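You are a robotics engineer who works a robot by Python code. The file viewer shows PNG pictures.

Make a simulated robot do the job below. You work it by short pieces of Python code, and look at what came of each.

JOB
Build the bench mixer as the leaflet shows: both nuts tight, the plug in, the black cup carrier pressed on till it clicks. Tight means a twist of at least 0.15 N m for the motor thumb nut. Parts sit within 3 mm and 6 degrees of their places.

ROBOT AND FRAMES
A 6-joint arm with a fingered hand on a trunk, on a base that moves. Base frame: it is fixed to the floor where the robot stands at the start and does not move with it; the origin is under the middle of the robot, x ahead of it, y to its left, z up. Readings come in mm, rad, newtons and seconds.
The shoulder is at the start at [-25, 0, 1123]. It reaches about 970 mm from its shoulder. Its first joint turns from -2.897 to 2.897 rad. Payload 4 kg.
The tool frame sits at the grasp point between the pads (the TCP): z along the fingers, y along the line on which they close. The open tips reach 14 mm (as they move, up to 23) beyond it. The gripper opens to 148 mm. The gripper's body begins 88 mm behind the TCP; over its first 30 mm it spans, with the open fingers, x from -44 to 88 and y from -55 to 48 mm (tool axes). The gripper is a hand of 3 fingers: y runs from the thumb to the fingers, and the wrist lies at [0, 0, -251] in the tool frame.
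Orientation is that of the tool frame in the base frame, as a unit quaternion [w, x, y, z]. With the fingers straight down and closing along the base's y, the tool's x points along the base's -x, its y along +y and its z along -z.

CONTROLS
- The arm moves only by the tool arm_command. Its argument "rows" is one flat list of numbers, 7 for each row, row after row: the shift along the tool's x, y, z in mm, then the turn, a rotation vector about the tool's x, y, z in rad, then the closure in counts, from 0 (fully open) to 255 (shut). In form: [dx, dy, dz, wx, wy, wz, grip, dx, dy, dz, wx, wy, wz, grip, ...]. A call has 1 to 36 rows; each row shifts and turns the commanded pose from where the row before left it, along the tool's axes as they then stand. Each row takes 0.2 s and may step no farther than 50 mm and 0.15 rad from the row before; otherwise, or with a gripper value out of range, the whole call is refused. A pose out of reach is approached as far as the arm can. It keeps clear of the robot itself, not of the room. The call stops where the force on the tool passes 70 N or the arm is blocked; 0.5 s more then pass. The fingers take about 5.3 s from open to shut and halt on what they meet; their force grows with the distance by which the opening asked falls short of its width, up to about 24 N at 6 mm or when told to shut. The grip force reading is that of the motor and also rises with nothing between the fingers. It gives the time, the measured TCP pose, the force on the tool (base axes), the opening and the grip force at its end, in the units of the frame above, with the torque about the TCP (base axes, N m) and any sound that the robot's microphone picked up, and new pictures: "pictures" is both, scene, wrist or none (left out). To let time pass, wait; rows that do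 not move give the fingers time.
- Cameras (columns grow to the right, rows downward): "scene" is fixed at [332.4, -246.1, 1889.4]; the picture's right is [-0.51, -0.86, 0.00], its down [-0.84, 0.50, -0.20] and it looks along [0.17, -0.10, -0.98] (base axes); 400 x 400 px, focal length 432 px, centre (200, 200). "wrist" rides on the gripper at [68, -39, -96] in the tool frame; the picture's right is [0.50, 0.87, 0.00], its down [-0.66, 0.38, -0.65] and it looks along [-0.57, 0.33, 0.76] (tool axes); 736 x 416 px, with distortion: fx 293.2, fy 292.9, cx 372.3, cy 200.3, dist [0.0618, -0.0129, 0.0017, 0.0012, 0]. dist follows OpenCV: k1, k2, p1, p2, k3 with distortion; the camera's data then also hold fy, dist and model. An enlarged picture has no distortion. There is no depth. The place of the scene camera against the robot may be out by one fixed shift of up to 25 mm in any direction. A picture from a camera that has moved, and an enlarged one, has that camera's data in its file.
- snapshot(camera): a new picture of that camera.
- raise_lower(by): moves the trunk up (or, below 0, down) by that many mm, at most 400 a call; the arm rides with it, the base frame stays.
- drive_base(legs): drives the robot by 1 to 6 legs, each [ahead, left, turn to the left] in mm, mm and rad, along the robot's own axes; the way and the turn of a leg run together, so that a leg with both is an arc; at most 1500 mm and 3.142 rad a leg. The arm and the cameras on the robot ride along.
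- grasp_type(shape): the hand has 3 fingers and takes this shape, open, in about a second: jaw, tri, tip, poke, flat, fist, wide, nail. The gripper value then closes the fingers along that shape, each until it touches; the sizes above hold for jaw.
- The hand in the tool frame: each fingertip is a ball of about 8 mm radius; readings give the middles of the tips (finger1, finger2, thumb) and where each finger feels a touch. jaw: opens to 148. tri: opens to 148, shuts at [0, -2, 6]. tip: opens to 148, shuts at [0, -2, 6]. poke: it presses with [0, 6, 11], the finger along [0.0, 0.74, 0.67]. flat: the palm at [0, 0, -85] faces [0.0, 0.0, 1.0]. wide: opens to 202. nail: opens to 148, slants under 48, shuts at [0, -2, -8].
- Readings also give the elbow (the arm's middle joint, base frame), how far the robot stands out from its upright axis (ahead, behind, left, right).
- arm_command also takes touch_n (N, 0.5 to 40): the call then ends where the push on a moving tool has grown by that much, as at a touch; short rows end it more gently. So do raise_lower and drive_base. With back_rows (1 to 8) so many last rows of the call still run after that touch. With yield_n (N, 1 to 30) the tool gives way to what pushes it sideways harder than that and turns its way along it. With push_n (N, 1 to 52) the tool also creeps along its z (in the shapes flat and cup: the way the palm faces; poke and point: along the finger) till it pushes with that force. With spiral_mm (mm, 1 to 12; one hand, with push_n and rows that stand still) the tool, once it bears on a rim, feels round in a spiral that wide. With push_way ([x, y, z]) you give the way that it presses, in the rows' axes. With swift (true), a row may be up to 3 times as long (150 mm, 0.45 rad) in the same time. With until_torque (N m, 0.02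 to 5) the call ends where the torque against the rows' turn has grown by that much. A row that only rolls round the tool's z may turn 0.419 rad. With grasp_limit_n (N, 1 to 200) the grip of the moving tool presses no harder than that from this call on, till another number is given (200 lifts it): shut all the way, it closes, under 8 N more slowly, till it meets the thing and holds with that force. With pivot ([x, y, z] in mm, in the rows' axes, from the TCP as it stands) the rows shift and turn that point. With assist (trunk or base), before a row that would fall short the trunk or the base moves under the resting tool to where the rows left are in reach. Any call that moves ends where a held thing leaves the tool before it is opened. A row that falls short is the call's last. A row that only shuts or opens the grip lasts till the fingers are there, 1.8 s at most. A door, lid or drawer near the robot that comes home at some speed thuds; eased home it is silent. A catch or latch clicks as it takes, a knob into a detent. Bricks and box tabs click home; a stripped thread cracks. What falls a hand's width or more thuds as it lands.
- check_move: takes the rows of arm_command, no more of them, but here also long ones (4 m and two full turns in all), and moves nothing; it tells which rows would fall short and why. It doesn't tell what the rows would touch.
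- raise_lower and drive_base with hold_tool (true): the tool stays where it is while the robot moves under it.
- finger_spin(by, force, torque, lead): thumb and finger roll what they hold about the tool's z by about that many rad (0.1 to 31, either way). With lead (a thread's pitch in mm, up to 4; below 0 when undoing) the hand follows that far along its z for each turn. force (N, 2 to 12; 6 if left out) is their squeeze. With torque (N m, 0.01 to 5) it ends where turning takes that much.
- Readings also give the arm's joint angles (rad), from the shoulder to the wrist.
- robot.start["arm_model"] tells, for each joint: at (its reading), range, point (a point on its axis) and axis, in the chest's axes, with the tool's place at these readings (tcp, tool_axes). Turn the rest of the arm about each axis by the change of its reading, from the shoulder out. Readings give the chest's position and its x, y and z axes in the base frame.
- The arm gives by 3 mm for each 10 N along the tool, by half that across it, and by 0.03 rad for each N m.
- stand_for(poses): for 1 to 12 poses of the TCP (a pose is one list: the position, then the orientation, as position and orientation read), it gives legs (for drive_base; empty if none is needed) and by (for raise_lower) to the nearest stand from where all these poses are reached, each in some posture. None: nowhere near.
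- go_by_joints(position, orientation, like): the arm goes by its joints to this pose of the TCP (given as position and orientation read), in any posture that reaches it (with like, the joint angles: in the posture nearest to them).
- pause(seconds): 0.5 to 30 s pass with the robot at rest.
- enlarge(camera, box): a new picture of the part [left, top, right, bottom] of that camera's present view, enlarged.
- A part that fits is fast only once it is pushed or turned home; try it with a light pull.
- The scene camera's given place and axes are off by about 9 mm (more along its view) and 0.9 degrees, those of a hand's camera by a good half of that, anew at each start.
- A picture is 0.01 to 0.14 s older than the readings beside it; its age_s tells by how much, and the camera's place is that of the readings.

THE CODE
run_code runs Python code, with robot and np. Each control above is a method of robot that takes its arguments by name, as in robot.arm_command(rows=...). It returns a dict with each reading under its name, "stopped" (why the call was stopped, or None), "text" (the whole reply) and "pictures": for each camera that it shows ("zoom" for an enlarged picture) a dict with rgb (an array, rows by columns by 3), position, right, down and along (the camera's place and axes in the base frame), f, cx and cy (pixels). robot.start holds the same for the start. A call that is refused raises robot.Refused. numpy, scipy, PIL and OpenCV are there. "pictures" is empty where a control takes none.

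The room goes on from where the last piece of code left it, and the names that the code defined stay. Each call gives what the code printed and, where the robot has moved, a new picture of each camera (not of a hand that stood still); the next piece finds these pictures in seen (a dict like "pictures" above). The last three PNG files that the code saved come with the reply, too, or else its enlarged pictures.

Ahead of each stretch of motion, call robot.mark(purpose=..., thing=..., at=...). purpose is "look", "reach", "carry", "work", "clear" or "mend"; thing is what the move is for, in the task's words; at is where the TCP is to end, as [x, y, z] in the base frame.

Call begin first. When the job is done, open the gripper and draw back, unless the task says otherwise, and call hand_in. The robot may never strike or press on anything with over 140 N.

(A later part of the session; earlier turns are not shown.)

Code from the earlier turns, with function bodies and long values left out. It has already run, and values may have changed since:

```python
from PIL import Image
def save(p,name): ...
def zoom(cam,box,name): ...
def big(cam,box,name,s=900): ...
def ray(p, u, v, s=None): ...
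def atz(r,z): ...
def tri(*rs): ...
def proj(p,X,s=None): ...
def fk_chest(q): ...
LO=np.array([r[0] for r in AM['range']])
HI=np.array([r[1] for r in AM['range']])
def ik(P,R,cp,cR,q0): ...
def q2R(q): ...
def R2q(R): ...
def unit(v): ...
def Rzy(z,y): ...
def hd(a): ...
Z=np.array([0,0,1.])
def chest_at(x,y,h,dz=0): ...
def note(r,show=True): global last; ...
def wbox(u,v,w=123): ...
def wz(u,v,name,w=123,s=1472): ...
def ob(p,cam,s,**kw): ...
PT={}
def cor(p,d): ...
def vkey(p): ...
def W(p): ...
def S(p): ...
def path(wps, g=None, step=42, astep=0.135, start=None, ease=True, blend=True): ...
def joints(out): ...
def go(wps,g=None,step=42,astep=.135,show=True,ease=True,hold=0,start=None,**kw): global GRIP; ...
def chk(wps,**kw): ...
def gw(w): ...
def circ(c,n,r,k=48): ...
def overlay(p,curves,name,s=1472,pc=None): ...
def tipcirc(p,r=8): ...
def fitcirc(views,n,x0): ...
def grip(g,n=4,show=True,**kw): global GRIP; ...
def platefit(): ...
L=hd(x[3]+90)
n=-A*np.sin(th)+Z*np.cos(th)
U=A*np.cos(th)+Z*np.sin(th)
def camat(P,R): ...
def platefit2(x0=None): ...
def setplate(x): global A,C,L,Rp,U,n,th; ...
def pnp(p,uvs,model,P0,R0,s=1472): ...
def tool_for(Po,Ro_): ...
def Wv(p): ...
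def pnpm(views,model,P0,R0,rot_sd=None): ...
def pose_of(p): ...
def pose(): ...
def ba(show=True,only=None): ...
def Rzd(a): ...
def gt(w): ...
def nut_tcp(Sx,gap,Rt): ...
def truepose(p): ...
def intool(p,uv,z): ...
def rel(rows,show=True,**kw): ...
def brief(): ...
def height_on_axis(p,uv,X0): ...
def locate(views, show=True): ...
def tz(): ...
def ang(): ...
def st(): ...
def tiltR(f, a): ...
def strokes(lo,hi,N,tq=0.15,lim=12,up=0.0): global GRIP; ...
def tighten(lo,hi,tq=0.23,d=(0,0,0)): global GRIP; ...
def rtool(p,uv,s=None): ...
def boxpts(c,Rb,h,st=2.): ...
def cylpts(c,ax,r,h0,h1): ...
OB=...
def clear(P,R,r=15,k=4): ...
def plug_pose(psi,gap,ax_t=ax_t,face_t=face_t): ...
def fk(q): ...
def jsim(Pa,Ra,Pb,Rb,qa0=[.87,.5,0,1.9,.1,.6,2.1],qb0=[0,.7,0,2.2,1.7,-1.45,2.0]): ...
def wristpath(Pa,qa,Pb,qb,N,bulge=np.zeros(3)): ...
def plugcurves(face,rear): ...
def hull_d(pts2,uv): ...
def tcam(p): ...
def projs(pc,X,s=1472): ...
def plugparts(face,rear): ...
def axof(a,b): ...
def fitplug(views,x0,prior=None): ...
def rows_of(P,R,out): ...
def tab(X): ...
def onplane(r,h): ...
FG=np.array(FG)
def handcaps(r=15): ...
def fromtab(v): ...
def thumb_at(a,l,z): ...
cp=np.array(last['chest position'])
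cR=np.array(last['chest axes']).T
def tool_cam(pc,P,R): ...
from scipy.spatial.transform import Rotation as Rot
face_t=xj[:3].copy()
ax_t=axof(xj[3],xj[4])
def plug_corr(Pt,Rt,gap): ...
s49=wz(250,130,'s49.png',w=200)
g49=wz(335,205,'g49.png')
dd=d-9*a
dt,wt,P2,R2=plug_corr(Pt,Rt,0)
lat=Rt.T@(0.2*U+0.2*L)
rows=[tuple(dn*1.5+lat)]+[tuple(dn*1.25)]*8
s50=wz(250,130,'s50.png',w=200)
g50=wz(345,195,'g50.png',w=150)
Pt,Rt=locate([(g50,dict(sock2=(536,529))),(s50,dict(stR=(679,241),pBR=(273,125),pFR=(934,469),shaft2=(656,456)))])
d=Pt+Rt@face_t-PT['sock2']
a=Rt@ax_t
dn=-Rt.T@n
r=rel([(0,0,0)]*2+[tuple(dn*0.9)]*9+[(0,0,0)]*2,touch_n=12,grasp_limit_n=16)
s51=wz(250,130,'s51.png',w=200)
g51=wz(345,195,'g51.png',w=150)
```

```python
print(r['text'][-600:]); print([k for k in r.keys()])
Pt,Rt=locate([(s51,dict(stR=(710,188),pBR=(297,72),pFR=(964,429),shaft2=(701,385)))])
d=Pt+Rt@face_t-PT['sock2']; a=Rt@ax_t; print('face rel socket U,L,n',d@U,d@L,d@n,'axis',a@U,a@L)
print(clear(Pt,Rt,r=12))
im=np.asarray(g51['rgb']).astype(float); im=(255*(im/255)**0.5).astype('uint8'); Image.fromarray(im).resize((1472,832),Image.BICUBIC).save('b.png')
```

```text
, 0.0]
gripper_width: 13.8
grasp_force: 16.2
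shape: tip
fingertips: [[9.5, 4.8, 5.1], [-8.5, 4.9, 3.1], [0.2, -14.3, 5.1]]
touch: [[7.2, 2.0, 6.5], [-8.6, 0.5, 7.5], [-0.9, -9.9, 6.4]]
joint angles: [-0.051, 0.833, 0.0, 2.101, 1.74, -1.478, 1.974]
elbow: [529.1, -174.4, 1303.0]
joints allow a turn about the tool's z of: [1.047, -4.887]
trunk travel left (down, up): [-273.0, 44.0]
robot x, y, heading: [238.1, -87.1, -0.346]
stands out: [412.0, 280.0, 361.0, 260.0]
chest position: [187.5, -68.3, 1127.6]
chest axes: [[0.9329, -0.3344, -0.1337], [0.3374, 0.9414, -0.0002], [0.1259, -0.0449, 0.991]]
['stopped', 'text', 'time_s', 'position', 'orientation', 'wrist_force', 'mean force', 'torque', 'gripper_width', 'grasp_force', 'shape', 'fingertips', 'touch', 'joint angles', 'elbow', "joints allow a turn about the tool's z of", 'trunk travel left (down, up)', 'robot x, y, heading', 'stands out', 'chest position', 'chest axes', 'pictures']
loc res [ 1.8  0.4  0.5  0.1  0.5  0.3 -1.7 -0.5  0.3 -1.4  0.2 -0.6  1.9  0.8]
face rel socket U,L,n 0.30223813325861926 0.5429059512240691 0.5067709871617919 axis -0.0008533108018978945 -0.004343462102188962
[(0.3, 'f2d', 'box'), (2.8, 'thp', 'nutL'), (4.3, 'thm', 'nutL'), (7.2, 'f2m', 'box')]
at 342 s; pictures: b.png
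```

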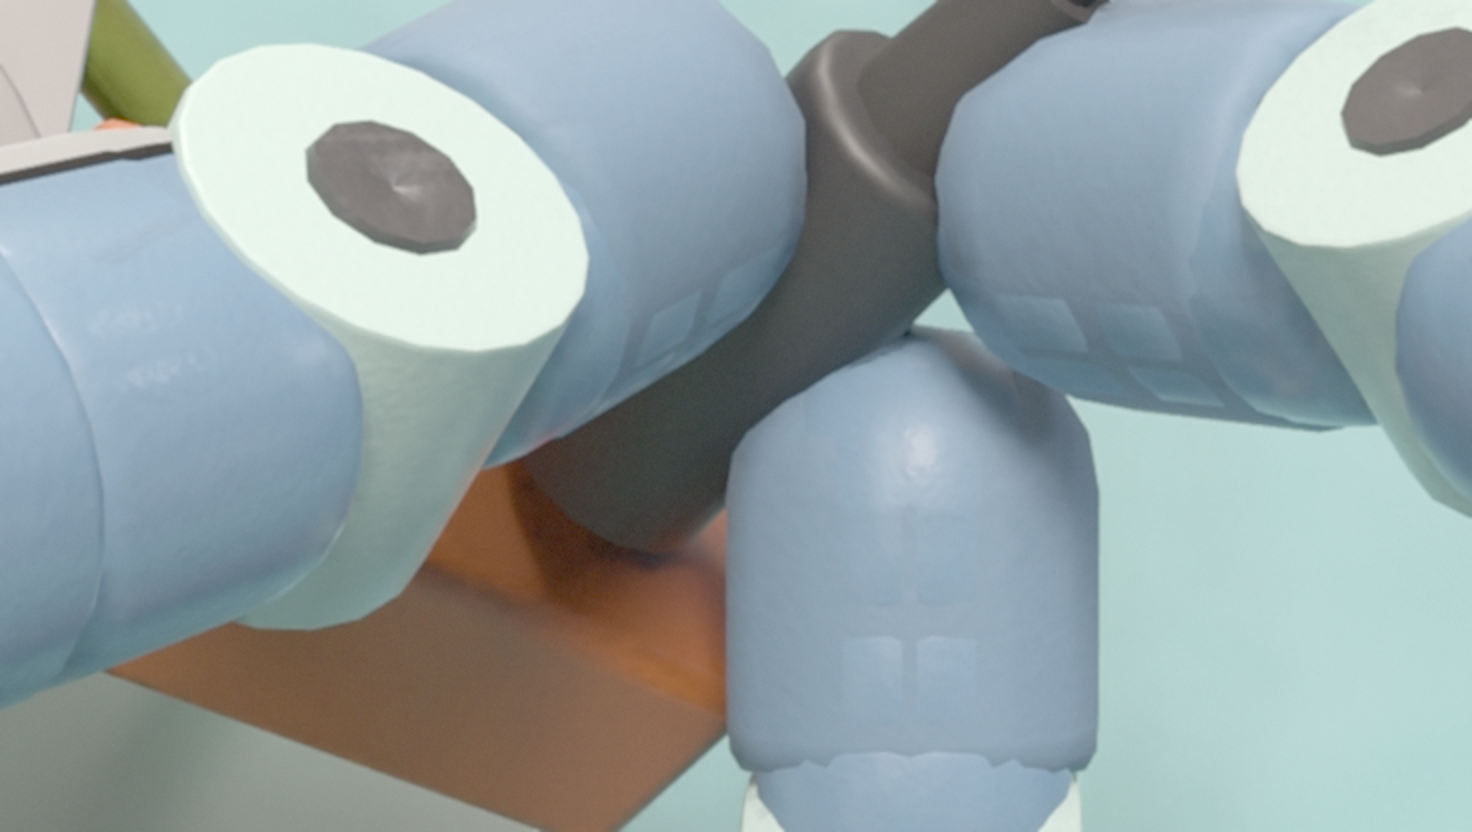

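```python
r=rel([tuple(dn*0.7)]*5+[(0,0,0)]*2,touch_n=10,grasp_limit_n=20)
s52=wz(250,130,'s52.png',w=200)
g52=wz(345,195,'g52.png',w=150)
def gam(p,name,g=.5):
    im=np.asarray(p['rgb']).astype(float); im=(255*(im/255)**g).astype('uint8'); im=Image.fromarray(im); k=1472/max(im.size); im.resize((int(im.size[0]*k),int(im.size[1]*k)),Image.BICUBIC).save(name)
gam(g52,'g52.png')
```

```text
time_s: 343.5
position: [483.2, -414.3, 934.4]
orientation: [-0.469, -0.235, 0.707, -0.476]
wrist_force: [-5.9, 2.0, 10.1]
mean force: [-6.14, 1.82, 10.14]
torque: [-0.08, -0.02, -0.07]
gripper_width: 14.2
grasp_force: 19.8
shape: tip
fingertips: [[9.2, 5.8, 4.8], [-8.4, 5.1, 4.8], [0.2, -14.3, 5.1]]
touch: [[7.3, 2.2, 6.9], [-11.2, 1.9, 7.9], [-1.4, -8.6, 5.9]]
joint angles: [-0.052, 0.841, 0.0, 2.093, 1.744, -1.48, 1.97]
elbow: [533.8, -175.2, 1301.1]
joints allow a turn about the tool's z of: [1.047, -4.887]
trunk travel left (down, up): [-273.0, 44.0]
robot x, y, heading: [238.1, -87.1, -0.346]
stands out: [414.0, 280.0, 361.0, 260.0]
chest position: [187.1, -68.2, 1127.6]
chest axes: [[0.933, -0.3344, -0.1333], [0.3374, 0.9414, -0.0002], [0.1255, -0.0448, 0.9911]]
heard: snap
at 343 s; pictures: scene, wrist, s52.png, g52.png
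```

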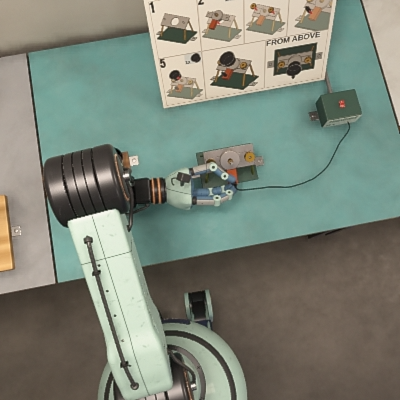

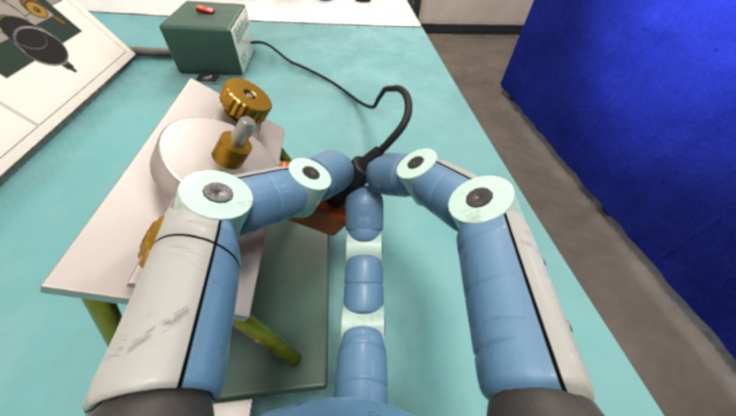

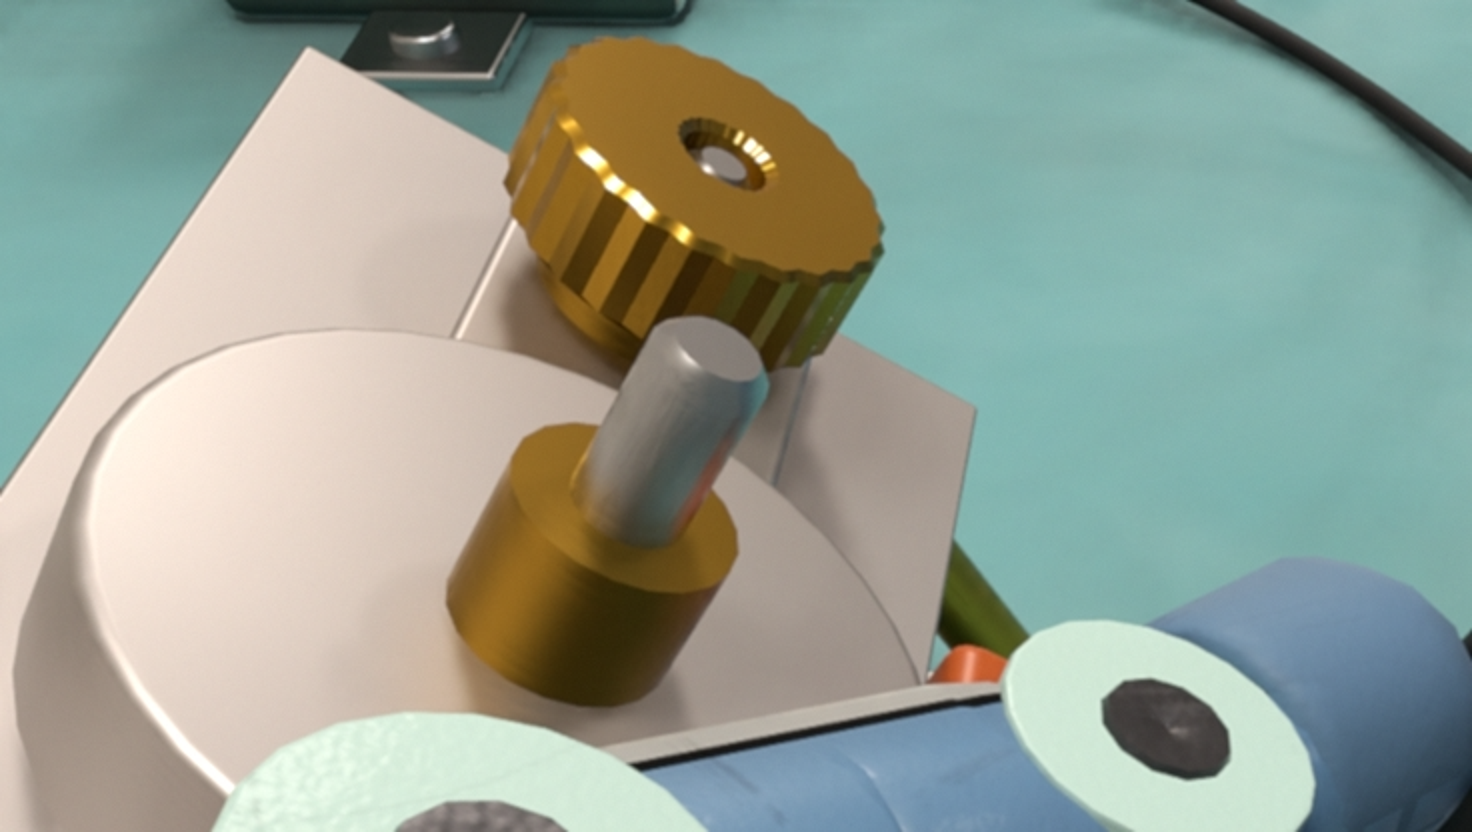

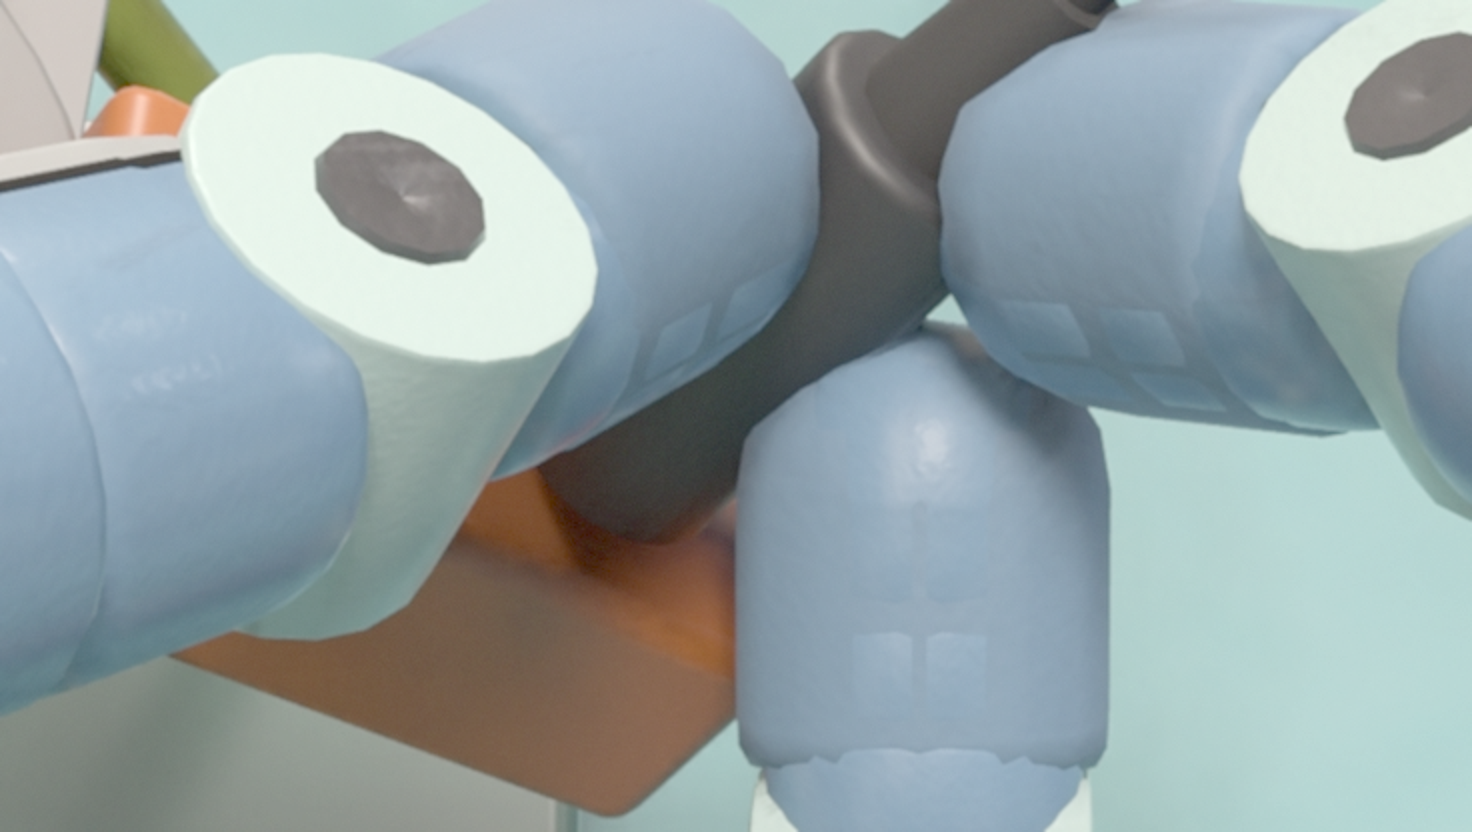

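```python
robot.mark(purpose='work',thing='plug',at=[float(v) for v in np.array(last['position'])+3*n])
r=rel([tuple(-dn*1.1)]*4+[(0,0,0)]*3,grasp_limit_n=14)
print(np.array(r['mean force'])@n)
g53=wz(345,195,'g53.png',w=150); gam(g53,'g53.png')
```

```text
time_s: 345.4
position: [482.6, -413.6, 932.9]
orientation: [-0.467, -0.237, 0.707, -0.475]
wrist_force: [-0.2, 2.8, 0.5]
mean force: [-0.26, 2.66, 0.36]
torque: [0.02, 0.02, 0.07]
gripper_width: 13.8
grasp_force: 13.8
shape: tip
fingertips: [[7.4, 5.1, 4.4], [-8.5, 4.9, 4.1], [0.2, -14.3, 5.1]]
touch: [[5.2, 0.6, 6.9], [-12.5, 0.9, 6.0], [-1.2, -9.8, 6.7]]
joint angles: [-0.051, 0.834, 0.0, 2.103, 1.74, -1.477, 1.974]
elbow: [529.7, -176.4, 1303.9]
joints allow a turn about the tool's z of: [1.047, -4.887]
trunk travel left (down, up): [-273.0, 44.0]
robot x, y, heading: [238.1, -87.1, -0.346]
stands out: [412.0, 279.0, 361.0, 260.0]
chest position: [188.0, -68.5, 1127.6]
chest axes: [[0.9328, -0.3343, -0.1342], [0.3374, 0.9414, -0.0002], [0.1264, -0.0451, 0.991]]
0.9874988504288725
at 345 s; pictures: scene, wrist, g53.png
```

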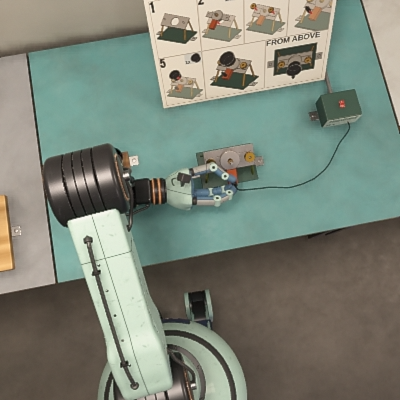

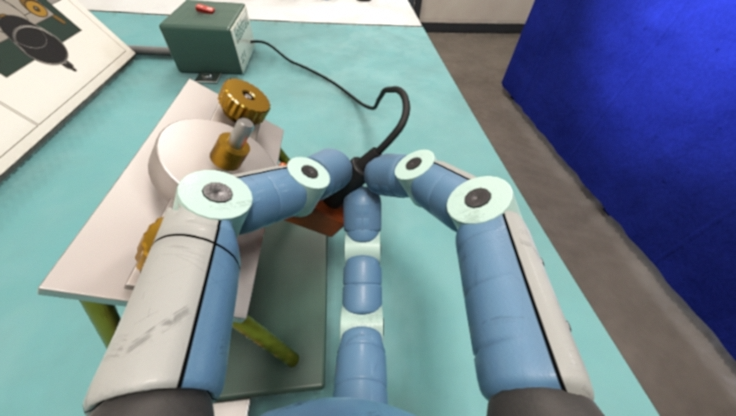

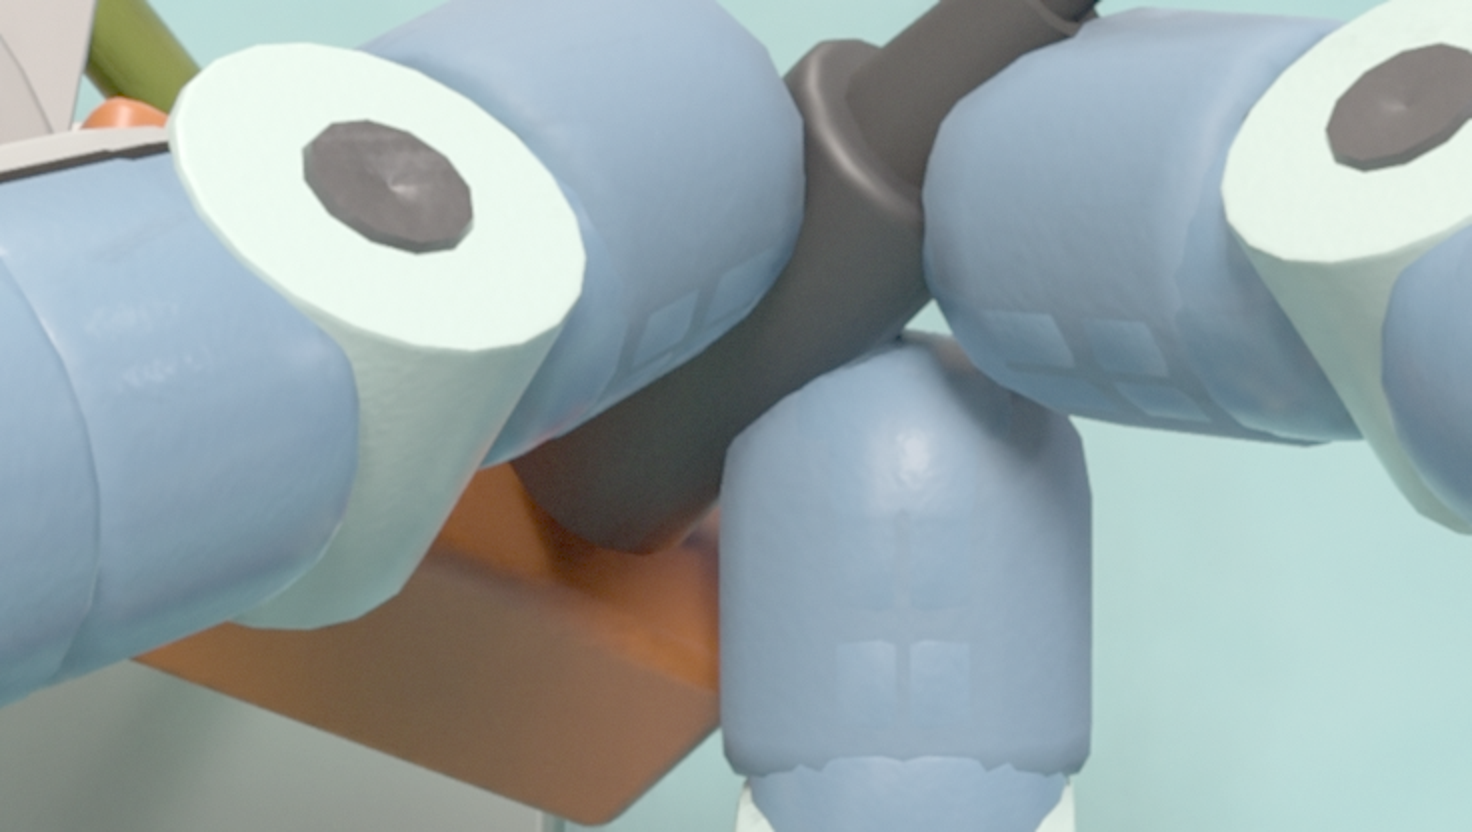

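```python
r=rel([tuple(-dn*0.65)]*2+[(0,0,0)]*3)
print(np.array(r['mean force'])@n)
g54=wz(345,195,'g54.png',w=150); gam(g54,'g54.png')
```

```text
time_s: 346.9
position: [482.3, -413.6, 933.0]
orientation: [-0.467, -0.236, 0.708, -0.474]
wrist_force: [1.3, 2.9, -0.8]
mean force: [0.32, 2.62, -0.18]
torque: [0.07, 0.01, 0.01]
gripper_width: 13.8
grasp_force: 14.1
shape: tip
fingertips: [[8.0, 5.2, 4.9], [-8.5, 4.9, 4.1], [0.2, -14.3, 5.1]]
touch: [[5.6, 1.2, 6.9], [-12.1, 1.2, 6.2], [-1.3, -10.3, 6.8]]
joint angles: [-0.051, 0.833, 0.0, 2.105, 1.74, -1.475, 1.974]
elbow: [529.7, -176.4, 1303.9]
joints allow a turn about the tool's z of: [1.047, -4.887]
trunk travel left (down, up): [-273.0, 44.0]
robot x, y, heading: [238.1, -87.1, -0.346]
stands out: [412.0, 279.0, 361.0, 260.0]
chest position: [187.3, -68.4, 1125.7]
chest axes: [[0.9328, -0.3343, -0.1343], [0.3374, 0.9414, -0.0002], [0.1265, -0.0451, 0.9909]]
0.22370834910997292
at 347 s; pictures: scene, wrist, g54.png
```

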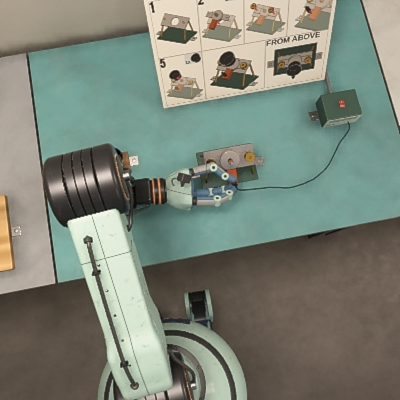

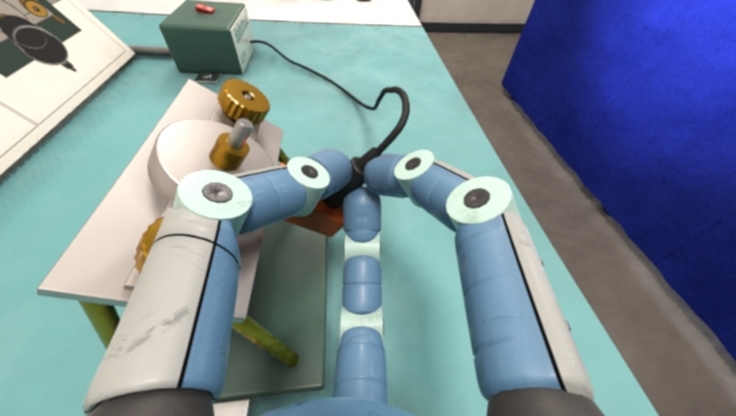

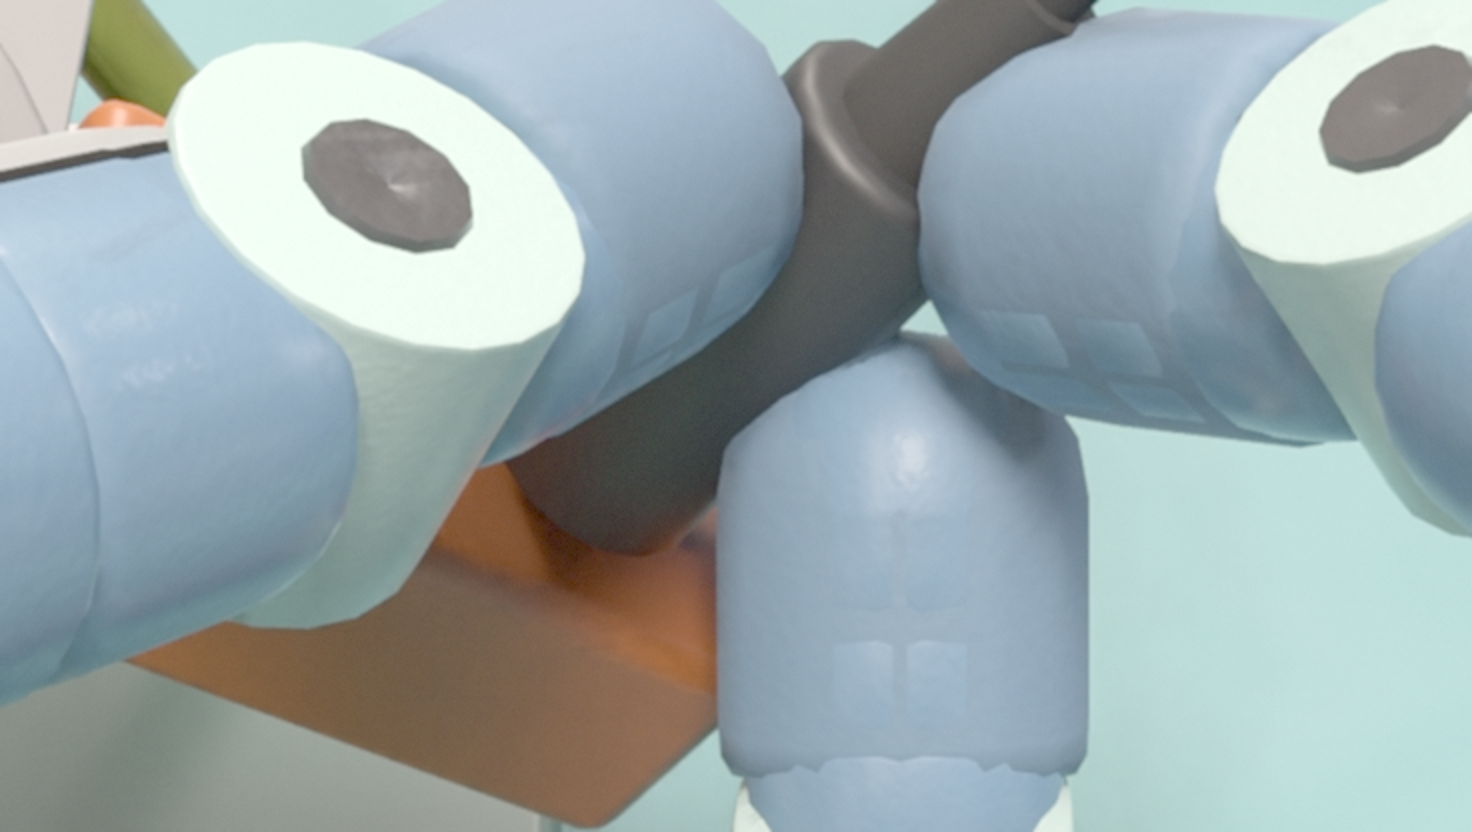

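```python
r=rel([tuple(-dn*0.8)]*3+[(0,0,0)]*3,touch_n=3.5)
print(np.array(r.get('mean force',r['wrist_force']))@n)
g55=wz(345,195,'g55.png',w=150); gam(g55,'g55.png')
```

```text
time_s: 348.1
position: [480.7, -414.2, 934.1]
orientation: [-0.467, -0.236, 0.708, -0.474]
wrist_force: [1.0, 1.5, -1.8]
torque: [0.06, -0.01, 0.04]
gripper_width: 14.7
grasp_force: 14.0
shape: tip
fingertips: [[8.2, 4.6, 4.6], [-10.2, 5.2, 3.7], [0.2, -14.3, 5.1]]
touch: [[5.5, 0.9, 7.6], [-12.4, 1.4, 7.4], [-1.2, -10.3, 6.9]]
joint angles: [-0.051, 0.831, 0.0, 2.107, 1.738, -1.475, 1.974]
elbow: [530.3, -175.0, 1305.1]
joints allow a turn about the tool's z of: [1.047, -4.887]
trunk travel left (down, up): [-273.0, 44.0]
robot x, y, heading: [238.1, -87.1, -0.346]
stands out: [412.0, 279.0, 361.0, 260.0]
chest position: [187.5, -68.4, 1125.7]
chest axes: [[0.9328, -0.3343, -0.1344], [0.3373, 0.9414, -0.0002], [0.1266, -0.0451, 0.9909]]
stopped in row 3: the force on the tool changed by as much as was asked; the commanded pose now lies on the row's line, as far along as the tool got
-1.694201978964991
at 348 s; pictures: scene, wrist, g55.png
```

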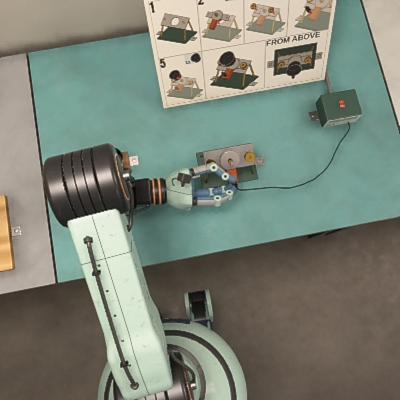

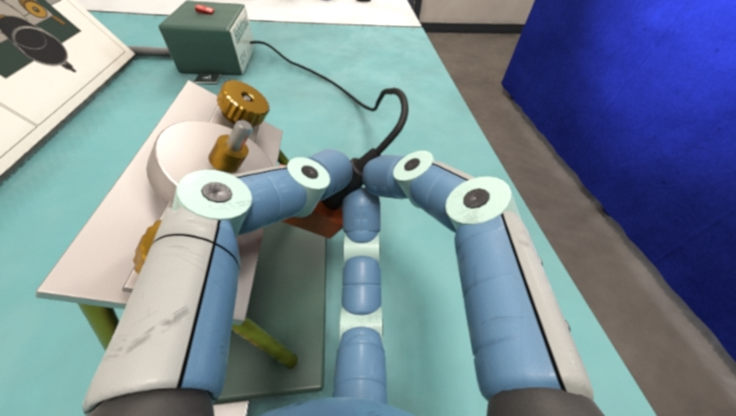

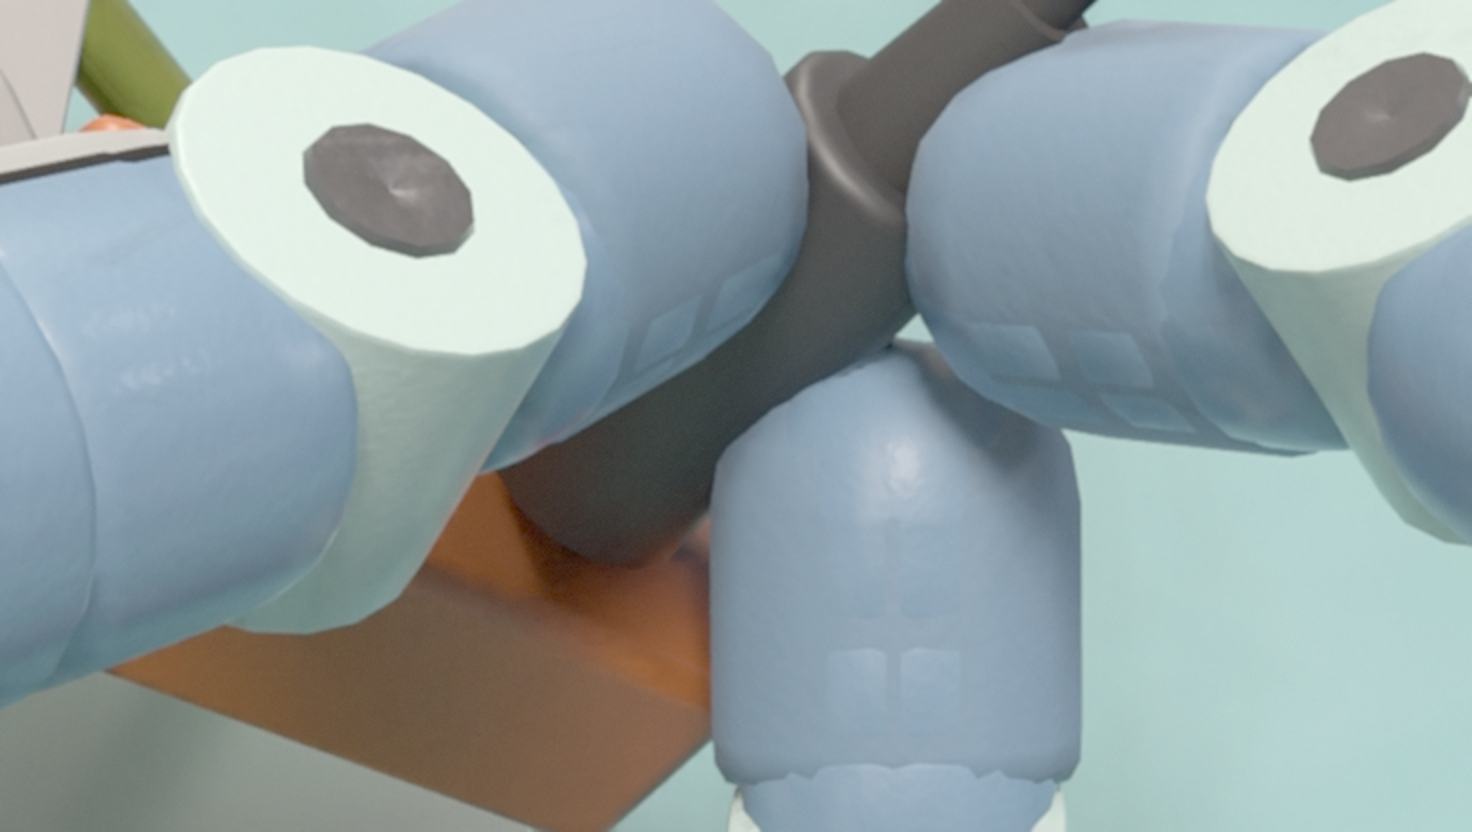

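```python
CUP=np.array([689.6,-216.7,912.2])
sp_=robot.snapshot(camera='scene')['pictures']['scene']
print(proj(S(sp_),CUP))
zl=big('scene',[155,40,225,110],'leaf.png',900)
zl2=big('scene',[260,20,330,90],'leaf2.png',900)
qn=np.array(last['joint angles']); print(LO,HI)
for a in (-30,-15,0,15):
    print(a,ik(CUP+50*Z,tiltR(0,a),cp,cR,[0,.6,0,1.7,0,.7,2.5]),ik(CUP,tiltR(0,a),cp,cR,[0,.6,0,1.7,0,.7,2.5])[0],ik(PT['shaft2']+30*n,tiltR(1,a),cp,cR,[-.5,.6,0,2,1.7,.5,.85])[0])
print({k:v.shape for k,v in OB.items()}); print(FG); print(fk(qn),pose())
```

```text
[111.608 158.113]
[-2.862 -1.466  0.     0.035 -2.862 -2.007 -3.002] [2.862 2.059 0.    2.566 2.862 2.007 3.002]
-30 (array([-0.062,  0.391,  0.   ,  1.825, -0.012,  0.791,  2.706]), 3.0053544291959083e-13) [-0.061  0.479  0.     1.85  -0.013  0.678  2.707] [-2.346 -0.38   0.     4.34   4.333  0.549  0.867]
-15 (array([-0.062,  0.391,  0.   ,  1.825, -0.012,  0.791,  2.968]), 2.1643506352201766e-13) [-0.061  0.479  0.     1.85  -0.013  0.678  2.969] [0.795 0.177 0.    2.365 1.565 0.506 0.699]
0 (array([-0.062,  0.391,  0.   ,  1.825, -0.012,  0.791,  3.229]), 1.7794424469254767e-13) [-0.061  0.479  0.     1.85  -0.013  0.678  3.231] [0.795 0.177 0.    2.365 1.565 0.506 0.961]
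15 (array([-0.062,  0.391,  0.   ,  1.825, -0.012,  0.791,  3.491]), 2.469042626275701e-13) [-0.061  0.479  0.     1.85  -0.013  0.678  3.492] [0.795 0.177 0.    2.365 1.565 0.506 1.223]
{'plate': (3186, 3), 'body': (864, 3), 'shaft': (1728, 3), 'box': (3486, 3), 'nutL': (864, 3), 'nutR': (864, 3), 'base': (12258, 3), 'cup': (864, 3), 'leg': (8640, 3)}
[[ 15.5    27.105 -14.921  49.206 -41.572]
 [ 21.7    32.4   -14.457  52.432 -42.784]
 [ 28.5    37.53  -14.005  55.776 -43.729]
 [ 38.6    46.949 -15.418  61.634 -46.4  ]
 [ 50.4    54.447 -16.351  65.859 -49.185]
 [ 82.     78.674 -16.365  65.601 -49.016]]
(array([ 481.949, -414.393,  935.014]), array([[-0.452, -0.779, -0.436],
       [ 0.108,  0.437, -0.893],
       [ 0.886, -0.45 , -0.114]])) (array([ 481.176, -415.006,  934.497]), array([[-0.452, -0.776, -0.439],
       [ 0.11 ,  0.44 , -0.891],
       [ 0.885, -0.451, -0.113]]))
at 348 s; pictures: leaf.png, leaf2.png
```

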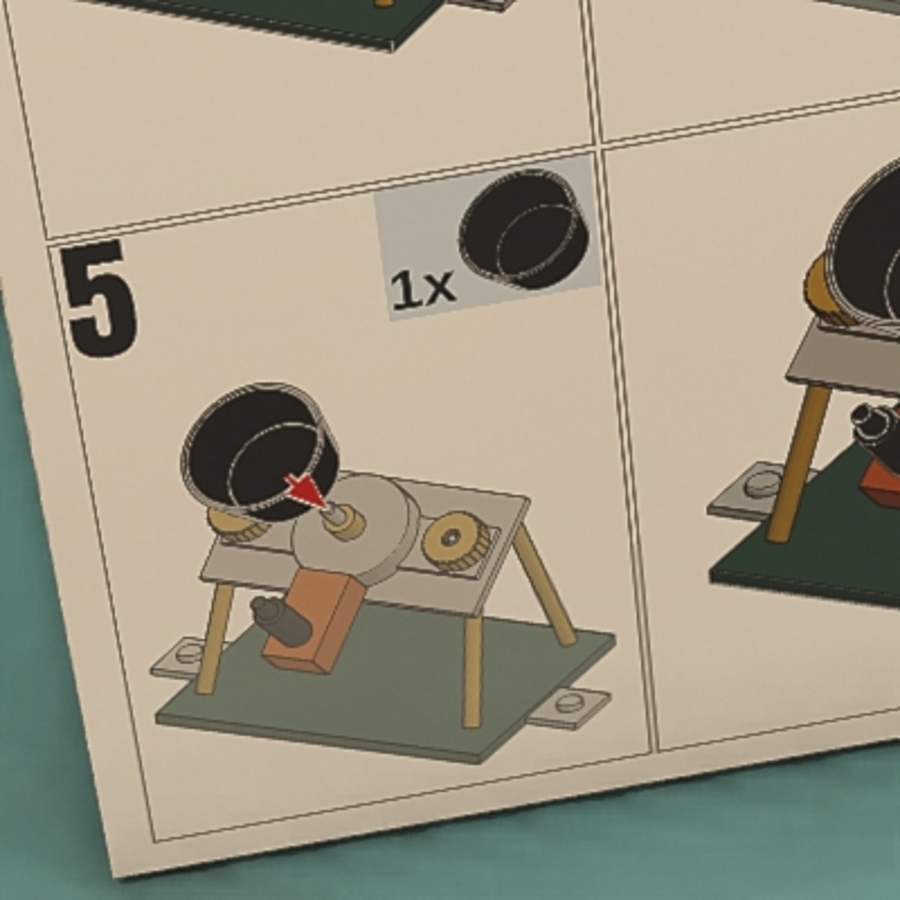

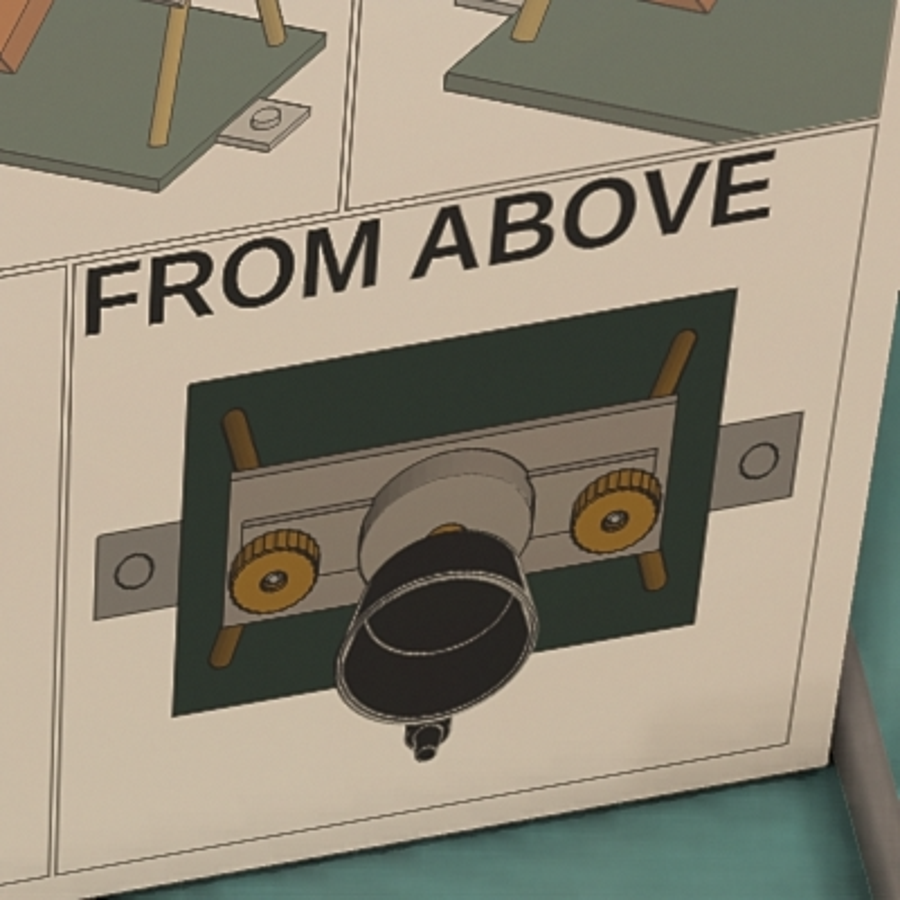

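```python
P,R=pose()
OB['plug']=np.vstack([circ(PT['sock2']+h*n,n,6 if h<=26 else 4) for h in np.arange(0,37,2)])
rel_rows=[(0,0,0),(2.5,0,-.5),(3.5,0,-2.5),(5,-1,-7),(9,-2,-13),(12,-3,-16)]
acc=np.zeros(3)
for i,d in enumerate(rel_rows):
    acc+=d; rr=[min(18,r0+2.8*(i+1)) for r0 in (9.4,11.4,14.3)]
    print(acc,clear(P+R@acc,R,rr,k=5))
P1=P+R@acc
q1=ik(P1,R,cp,cR,qn)[0]
PC=CUP+60*Z; RC=tiltR(0,-35)
q2=ik(PC,RC,cp,cR,[0,.4,0,1.8,0,.8,2.6])[0]
print(P1,q1,q2)
for bul in (np.array([0,0,30.]),np.array([-20,20,50.])):
    outs,qs=wristpath(P1,q1,PC,q2,24,bul)
    rows=np.array(rows_of(*fk(q1),outs)).reshape(-1,7)
    print('max step',np.linalg.norm(rows[:,:3],axis=1).max(),np.linalg.norm(rows[:,3:6],axis=1).max(), 'total turn',np.linalg.norm(rows[:,3:6],axis=1).sum(),Rot.from_matrix(R.T@RC).magnitude())
    for i in range(0,24,2):
        print(i,outs[i][0].round(),outs[i][1][:,2].round(2),qs[i].round(2),clear(*outs[i],r=min(46,18+2.8*(i+1)),k=2))
```

```text
[0. 0. 0.] [(-2.9, 'f1d', 'plug'), (-1.8, 'thd', 'plug'), (-0.3, 'f2d', 'plug'), (-0.2, 'f2d', 'box'), (2.1, 'thp', 'nutL')]
[ 2.5  0.  -0.5] [(-2.1, 'f1d', 'plug'), (-0.5, 'thd', 'plug'), (0.8, 'f2d', 'box'), (1.1, 'f2d', 'plug'), (4.6, 'thp', 'nutL')]
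[ 6.  0. -3.] [(0.9, 'thd', 'plug'), (1.8, 'f1d', 'plug'), (2.0, 'f2d', 'plug'), (3.6, 'f2d', 'box'), (8.2, 'thp', 'nutL')]
[ 11.  -1. -10.] [(4.6, 'f2d', 'plug'), (6.3, 'thd', 'plug'), (7.9, 'f1d', 'plug'), (9.6, 'f2d', 'box'), (13.2, 'thp', 'nutL')]
[ 20.  -3. -23.] [(13.7, 'f2d', 'plug'), (19.7, 'thd', 'plug'), (21.8, 'f1d', 'plug'), (23.0, 'f2d', 'box'), (24.6, 'thm', 'nutL')]
[ 32.  -6. -39.] [(29.8, 'f2d', 'plug'), (37.4, 'thd', 'plug'), (37.8, 'thm', 'nutL'), (39.9, 'thd', 'nutL'), (41.0, 'f1d', 'plug')]
[ 488.479 -379.354  969.945] [-0.139  0.735  0.     2.152  1.831 -1.506  1.929] [-0.062  0.374  0.     1.818 -0.011  0.815  2.618]
max step 11.525028048781218 0.1457621532680777 total turn 2.366630994378056 1.8029734783714357
0 [ 497. -373.  974.] [-0.33 -0.92 -0.2 ] [-0.17  0.65  0.    2.25  1.75 -1.41  1.96] [(39.5, 'f2d', 'nutL'), (39.9, 'thd', 'nutL')]
2 [ 514. -359.  982.] [-0.12 -0.92 -0.37] [-0.19  0.47  0.    2.39  1.6  -1.22  2.02] [(37.7, 'f2d', 'nutL'), (41.3, 'thd', 'nutL')]
4 [ 530. -345.  989.] [ 0.06 -0.86 -0.51] [-0.17  0.31  0.    2.49  1.45 -1.02  2.07] [(50.4, 'f2d', 'nutL'), (53.9, 'thd', 'nutL')]
6 [ 547. -332.  994.] [ 0.22 -0.76 -0.61] [-0.13  0.18  0.    2.55  1.29 -0.83  2.13] [(62.4, 'f1d', 'nutL'), (72.4, 'f2d', 'nutL')]
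8 [ 564. -318.  999.] [ 0.34 -0.65 -0.68] [-0.06  0.09  0.    2.57  1.14 -0.64  2.19] [(61.8, 'f1d', 'nutL'), (75.7, 'f1d', 'plate')]
10 [ 581. -305. 1001.] [ 0.42 -0.53 -0.73] [ 0.    0.04  0.    2.56  0.99 -0.44  2.25] [(64.5, 'f1d', 'nutL'), (75.8, 'f1d', 'plate')]
12 [ 597. -291. 1001.] [ 0.47 -0.4  -0.79] [ 0.06  0.02  0.    2.51  0.83 -0.25  2.3 ] [(73.6, 'f1d', 'nutL'), (80.5, 'f1d', 'plate')]
14 [ 614. -278.  999.] [ 0.47 -0.27 -0.84] [ 0.1   0.03  0.    2.44  0.68 -0.06  2.36] [(75.3, 'f2d', 'cup'), (87.1, 'f1d', 'nutL')]
16 [ 631. -264.  995.] [ 0.44 -0.15 -0.89] [0.11 0.07 0.   2.34 0.53 0.14 2.42] [(68.1, 'f2d', 'cup'), (87.1, 'f2m', 'cup')]
18 [ 648. -251.  990.] [ 0.35 -0.05 -0.93] [0.1  0.14 0.   2.21 0.37 0.33 2.47] [(62.1, 'f2d', 'cup'), (80.9, 'thd', 'cup')]
20 [ 664. -237.  983.] [ 0.23  0.01 -0.97] [0.05 0.22 0.   2.06 0.22 0.52 2.53] [(56.6, 'f2d', 'cup'), (67.5, 'thd', 'cup')]
22 [ 681. -223.  976.] [ 0.08  0.02 -1.  ] [-0.02  0.32  0.    1.9   0.07  0.72  2.59] [(51.3, 'f2d', 'cup'), (54.0, 'f1d', 'cup')]
max step 13.39885235742278 0.1495812301037722 total turn 2.3941164841129 1.8029734783714357
0 [ 494. -370.  977.] [-0.32 -0.92 -0.2 ] [-0.17  0.64  0.    2.26  1.75 -1.41  1.96] [(42.8, 'f2d', 'plug'), (43.6, 'f2d', 'nutL')]
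2 [ 506. -351.  989.] [-0.1  -0.92 -0.37] [-0.21  0.43  0.    2.44  1.6  -1.22  2.02] [(50.3, 'f2d', 'nutL'), (53.6, 'thd', 'nutL')]
4 [ 518. -333. 1001.] [ 0.09 -0.86 -0.51] [-0.2   0.24  0.    2.56  1.45 -1.02  2.07] [(67.9, 'f2d', 'nutL'), (71.8, 'thd', 'nutL')]
6 [ 531. -316. 1010.] [ 0.25 -0.76 -0.6 ] [-0.16  0.09  0.    2.63  1.29 -0.83  2.13] [(88.3, 'f1d', 'nutL'), (91.9, 'f2d', 'nutL')]
8 [ 545. -300. 1017.] [ 0.38 -0.64 -0.67] [-0.1  -0.02  0.    2.65  1.14 -0.64  2.19] [(90.9, 'f1d', 'nutL'), (104.7, 'f1d', 'plate')]
10 [ 561. -285. 1021.] [ 0.46 -0.52 -0.72] [-0.03 -0.08  0.    2.64  0.99 -0.44  2.25] [(93.3, 'f1d', 'nutL'), (106.0, 'f1d', 'plate')]
12 [ 578. -271. 1021.] [ 0.5  -0.4  -0.77] [ 0.03 -0.1   0.    2.6   0.83 -0.25  2.3 ] [(98.4, 'f1d', 'nutL'), (108.5, 'f2d', 'cup')]
14 [ 596. -259. 1018.] [ 0.5  -0.27 -0.82] [ 0.08 -0.07  0.    2.52  0.68 -0.06  2.36] [(99.5, 'f2d', 'cup'), (105.9, 'f1d', 'nutL')]
16 [ 615. -248. 1011.] [ 0.46 -0.15 -0.88] [ 0.1  -0.01  0.    2.4   0.53  0.14  2.42] [(90.0, 'f2d', 'cup'), (109.9, 'f2m', 'cup')]
18 [ 636. -238. 1002.] [ 0.36 -0.05 -0.93] [0.08 0.08 0.   2.26 0.37 0.33 2.47] [(79.4, 'f2d', 'cup'), (92.9, 'thd', 'cup')]
20 [ 657. -229.  991.] [ 0.23  0.02 -0.97] [0.04 0.18 0.   2.09 0.22 0.52 2.53] [(67.7, 'f2d', 'cup'), (74.0, 'f1d', 'cup')]
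22 [ 679. -221.  979.] [ 0.08  0.02 -1.  ] [-0.02  0.31  0.    1.91  0.07  0.72  2.59] [(55.1, 'f2d', 'cup'), (55.8, 'f1d', 'cup')]
at 348 s; pictures: none, as the robot has not moved
```

```python
RC=tiltR(0,-27); q2=ik(PC,RC,cp,cR,[0,.4,0,1.8,0,.8,2.6])[0]
outs_f,qs_f=wristpath(P1,q1,PC,q2,200,np.array([28,-2,22.]))
prev=(P1,R); cum=[]
for o in outs_f:
    cum.append(Rot.from_matrix(prev[1].T@o[1]).magnitude()+0.004); prev=o
cum=np.cumsum(cum); w=np.ones(23); w[-1]=.4; w[-2]=.8
idx=[int(np.argmin(abs(cum-t))) for t in np.cumsum(w)/w.sum()*cum[-1]]
outs=[outs_f[i] for i in idx]
for j,i in enumerate(idx):
    if j%2==0: print(j,outs_f[i][0].round(),qs_f[i].round(2),clear(*outs_f[i],r=min(46,18+2.8*(j+1)),k=2))
rowsB=np.array(rows_of(P1,R,outs)).reshape(-1,7); rowsB[:,6]=gt(76)
rowsA=np.array([list(d)+[0,0,0,gt(20.5)] for d in rel_rows]); rowsA[4:,6]=gt(76)
rows=np.vstack([rowsA,rowsB]); print(rows.round(2))
print(robot.check_move(rows=[float(v) for v in rows.ravel()])['text'])
```

```text
0 [ 497. -375.  972.] [-0.16  0.67  0.    2.21  1.78 -1.44  1.95] [(37.8, 'f2d', 'plug'), (37.9, 'f2d', 'nutL')]
2 [ 517. -364.  977.] [-0.19  0.53  0.    2.33  1.65 -1.27  2.01] [(30.0, 'f2d', 'nutL'), (34.4, 'thd', 'nutL')]
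4 [ 537. -353.  982.] [-0.19  0.4   0.    2.41  1.52 -1.11  2.07] [(38.9, 'f2d', 'nutL'), (43.1, 'f2d', 'plate')]
6 [ 559. -340.  986.] [-0.16  0.28  0.    2.47  1.37 -0.93  2.14] [(50.0, 'f1d', 'nutL'), (63.0, 'f2d', 'nutL')]
8 [ 581. -326.  990.] [-0.1   0.18  0.    2.5   1.2  -0.72  2.21] [(49.5, 'f1d', 'nutL'), (61.8, 'f1d', 'plate')]
10 [ 604. -310.  993.] [-0.03  0.11  0.    2.49  1.02 -0.48  2.29] [(59.0, 'f1d', 'nutL'), (64.8, 'f1d', 'plate')]
12 [ 627. -292.  993.] [ 0.04  0.09  0.    2.44  0.82 -0.23  2.39] [(61.7, 'f2d', 'cup'), (74.5, 'f2m', 'cup')]
14 [ 646. -274.  991.] [0.09 0.11 0.   2.34 0.61 0.03 2.48] [(55.4, 'f2d', 'cup'), (72.7, 'f2m', 'cup')]
16 [ 661. -256.  986.] [0.09 0.16 0.   2.2  0.42 0.27 2.56] [(53.1, 'f2d', 'cup'), (72.3, 'f2m', 'cup')]
18 [ 673. -240.  981.] [0.05 0.23 0.   2.06 0.25 0.49 2.64] [(51.4, 'f2d', 'cup'), (64.2, 'f1d', 'cup')]
20 [ 684. -225.  976.] [-0.01  0.32  0.    1.91  0.08  0.7   2.72] [(49.6, 'f2d', 'cup'), (53.0, 'f1d', 'cup')]
22 [ 690. -217.  972.] [-0.06  0.37  0.    1.82 -0.01  0.81  2.76] [(48.8, 'f2d', 'cup'), (48.9, 'f1d', 'cup')]
[[  0.     0.     0.     0.     0.     0.   218.  ]
 [  2.5    0.    -0.5    0.     0.     0.   218.  ]
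 [  3.5    0.    -2.5    0.     0.     0.   218.  ]
 [  5.    -1.    -7.     0.     0.     0.   218.  ]
 [  9.    -2.   -13.     0.     0.     0.   120.  ]
 [ 12.    -3.   -16.     0.     0.     0.   120.  ]
 [ -1.51  -5.63  -8.23   0.04  -0.1    0.02 120.  ]
 [ -2.78  -6.91  -9.07   0.04  -0.11   0.02 120.  ]
 [ -3.92  -7.13  -8.36   0.03  -0.11   0.02 120.  ]
 [ -4.98  -7.16  -7.6    0.03  -0.11   0.03 120.  ]
 [ -5.92  -7.03  -6.79   0.02  -0.1    0.03 120.  ]
 [ -7.7   -7.73  -6.8    0.02  -0.11   0.03 120.  ]
 [ -8.56  -7.27  -5.7    0.01  -0.1    0.03 120.  ]
 [-10.36  -7.52  -5.2    0.01  -0.11   0.02 120.  ]
 [-10.92  -6.74  -3.9    0.    -0.1    0.02 120.  ]
 [-12.45  -6.57  -2.99  -0.01  -0.1    0.01 120.  ]
 [-12.54  -5.62  -1.64  -0.01  -0.1    0.   120.  ]
 [-13.64  -5.18  -0.47  -0.02  -0.1   -0.01 120.  ]
 [-13.28  -4.28   0.82  -0.03  -0.09  -0.02 120.  ]
 [-12.79  -3.58   1.93  -0.05  -0.08  -0.03 120.  ]
 [-12.23  -3.11   2.89  -0.06  -0.07  -0.04 120.  ]
 [-10.59  -2.66   3.36  -0.06  -0.06  -0.05 120.  ]
 [-11.12  -2.93   4.31  -0.07  -0.05  -0.06 120.  ]
 [ -8.66  -2.7    3.91  -0.07  -0.03  -0.06 120.  ]
 [ -9.25  -3.4    4.57  -0.08  -0.02  -0.07 120.  ]
 [ -7.97  -3.66   4.15  -0.08  -0.01  -0.07 120.  ]
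 [ -7.66  -4.31   4.    -0.08   0.    -0.07 120.  ]
 [ -5.72  -3.92   2.84  -0.07   0.01  -0.05 120.  ]
 [ -2.37  -1.88   1.08  -0.03   0.01  -0.02 120.  ]]
every row is in reach
fingertips at the last pose, as now bent (base frame): [[685.0, -224.0, 968.0], [683.0, -206.0, 968.0], [703.0, -214.0, 967.0]]
at 348 s; pictures: scene, wrist
```

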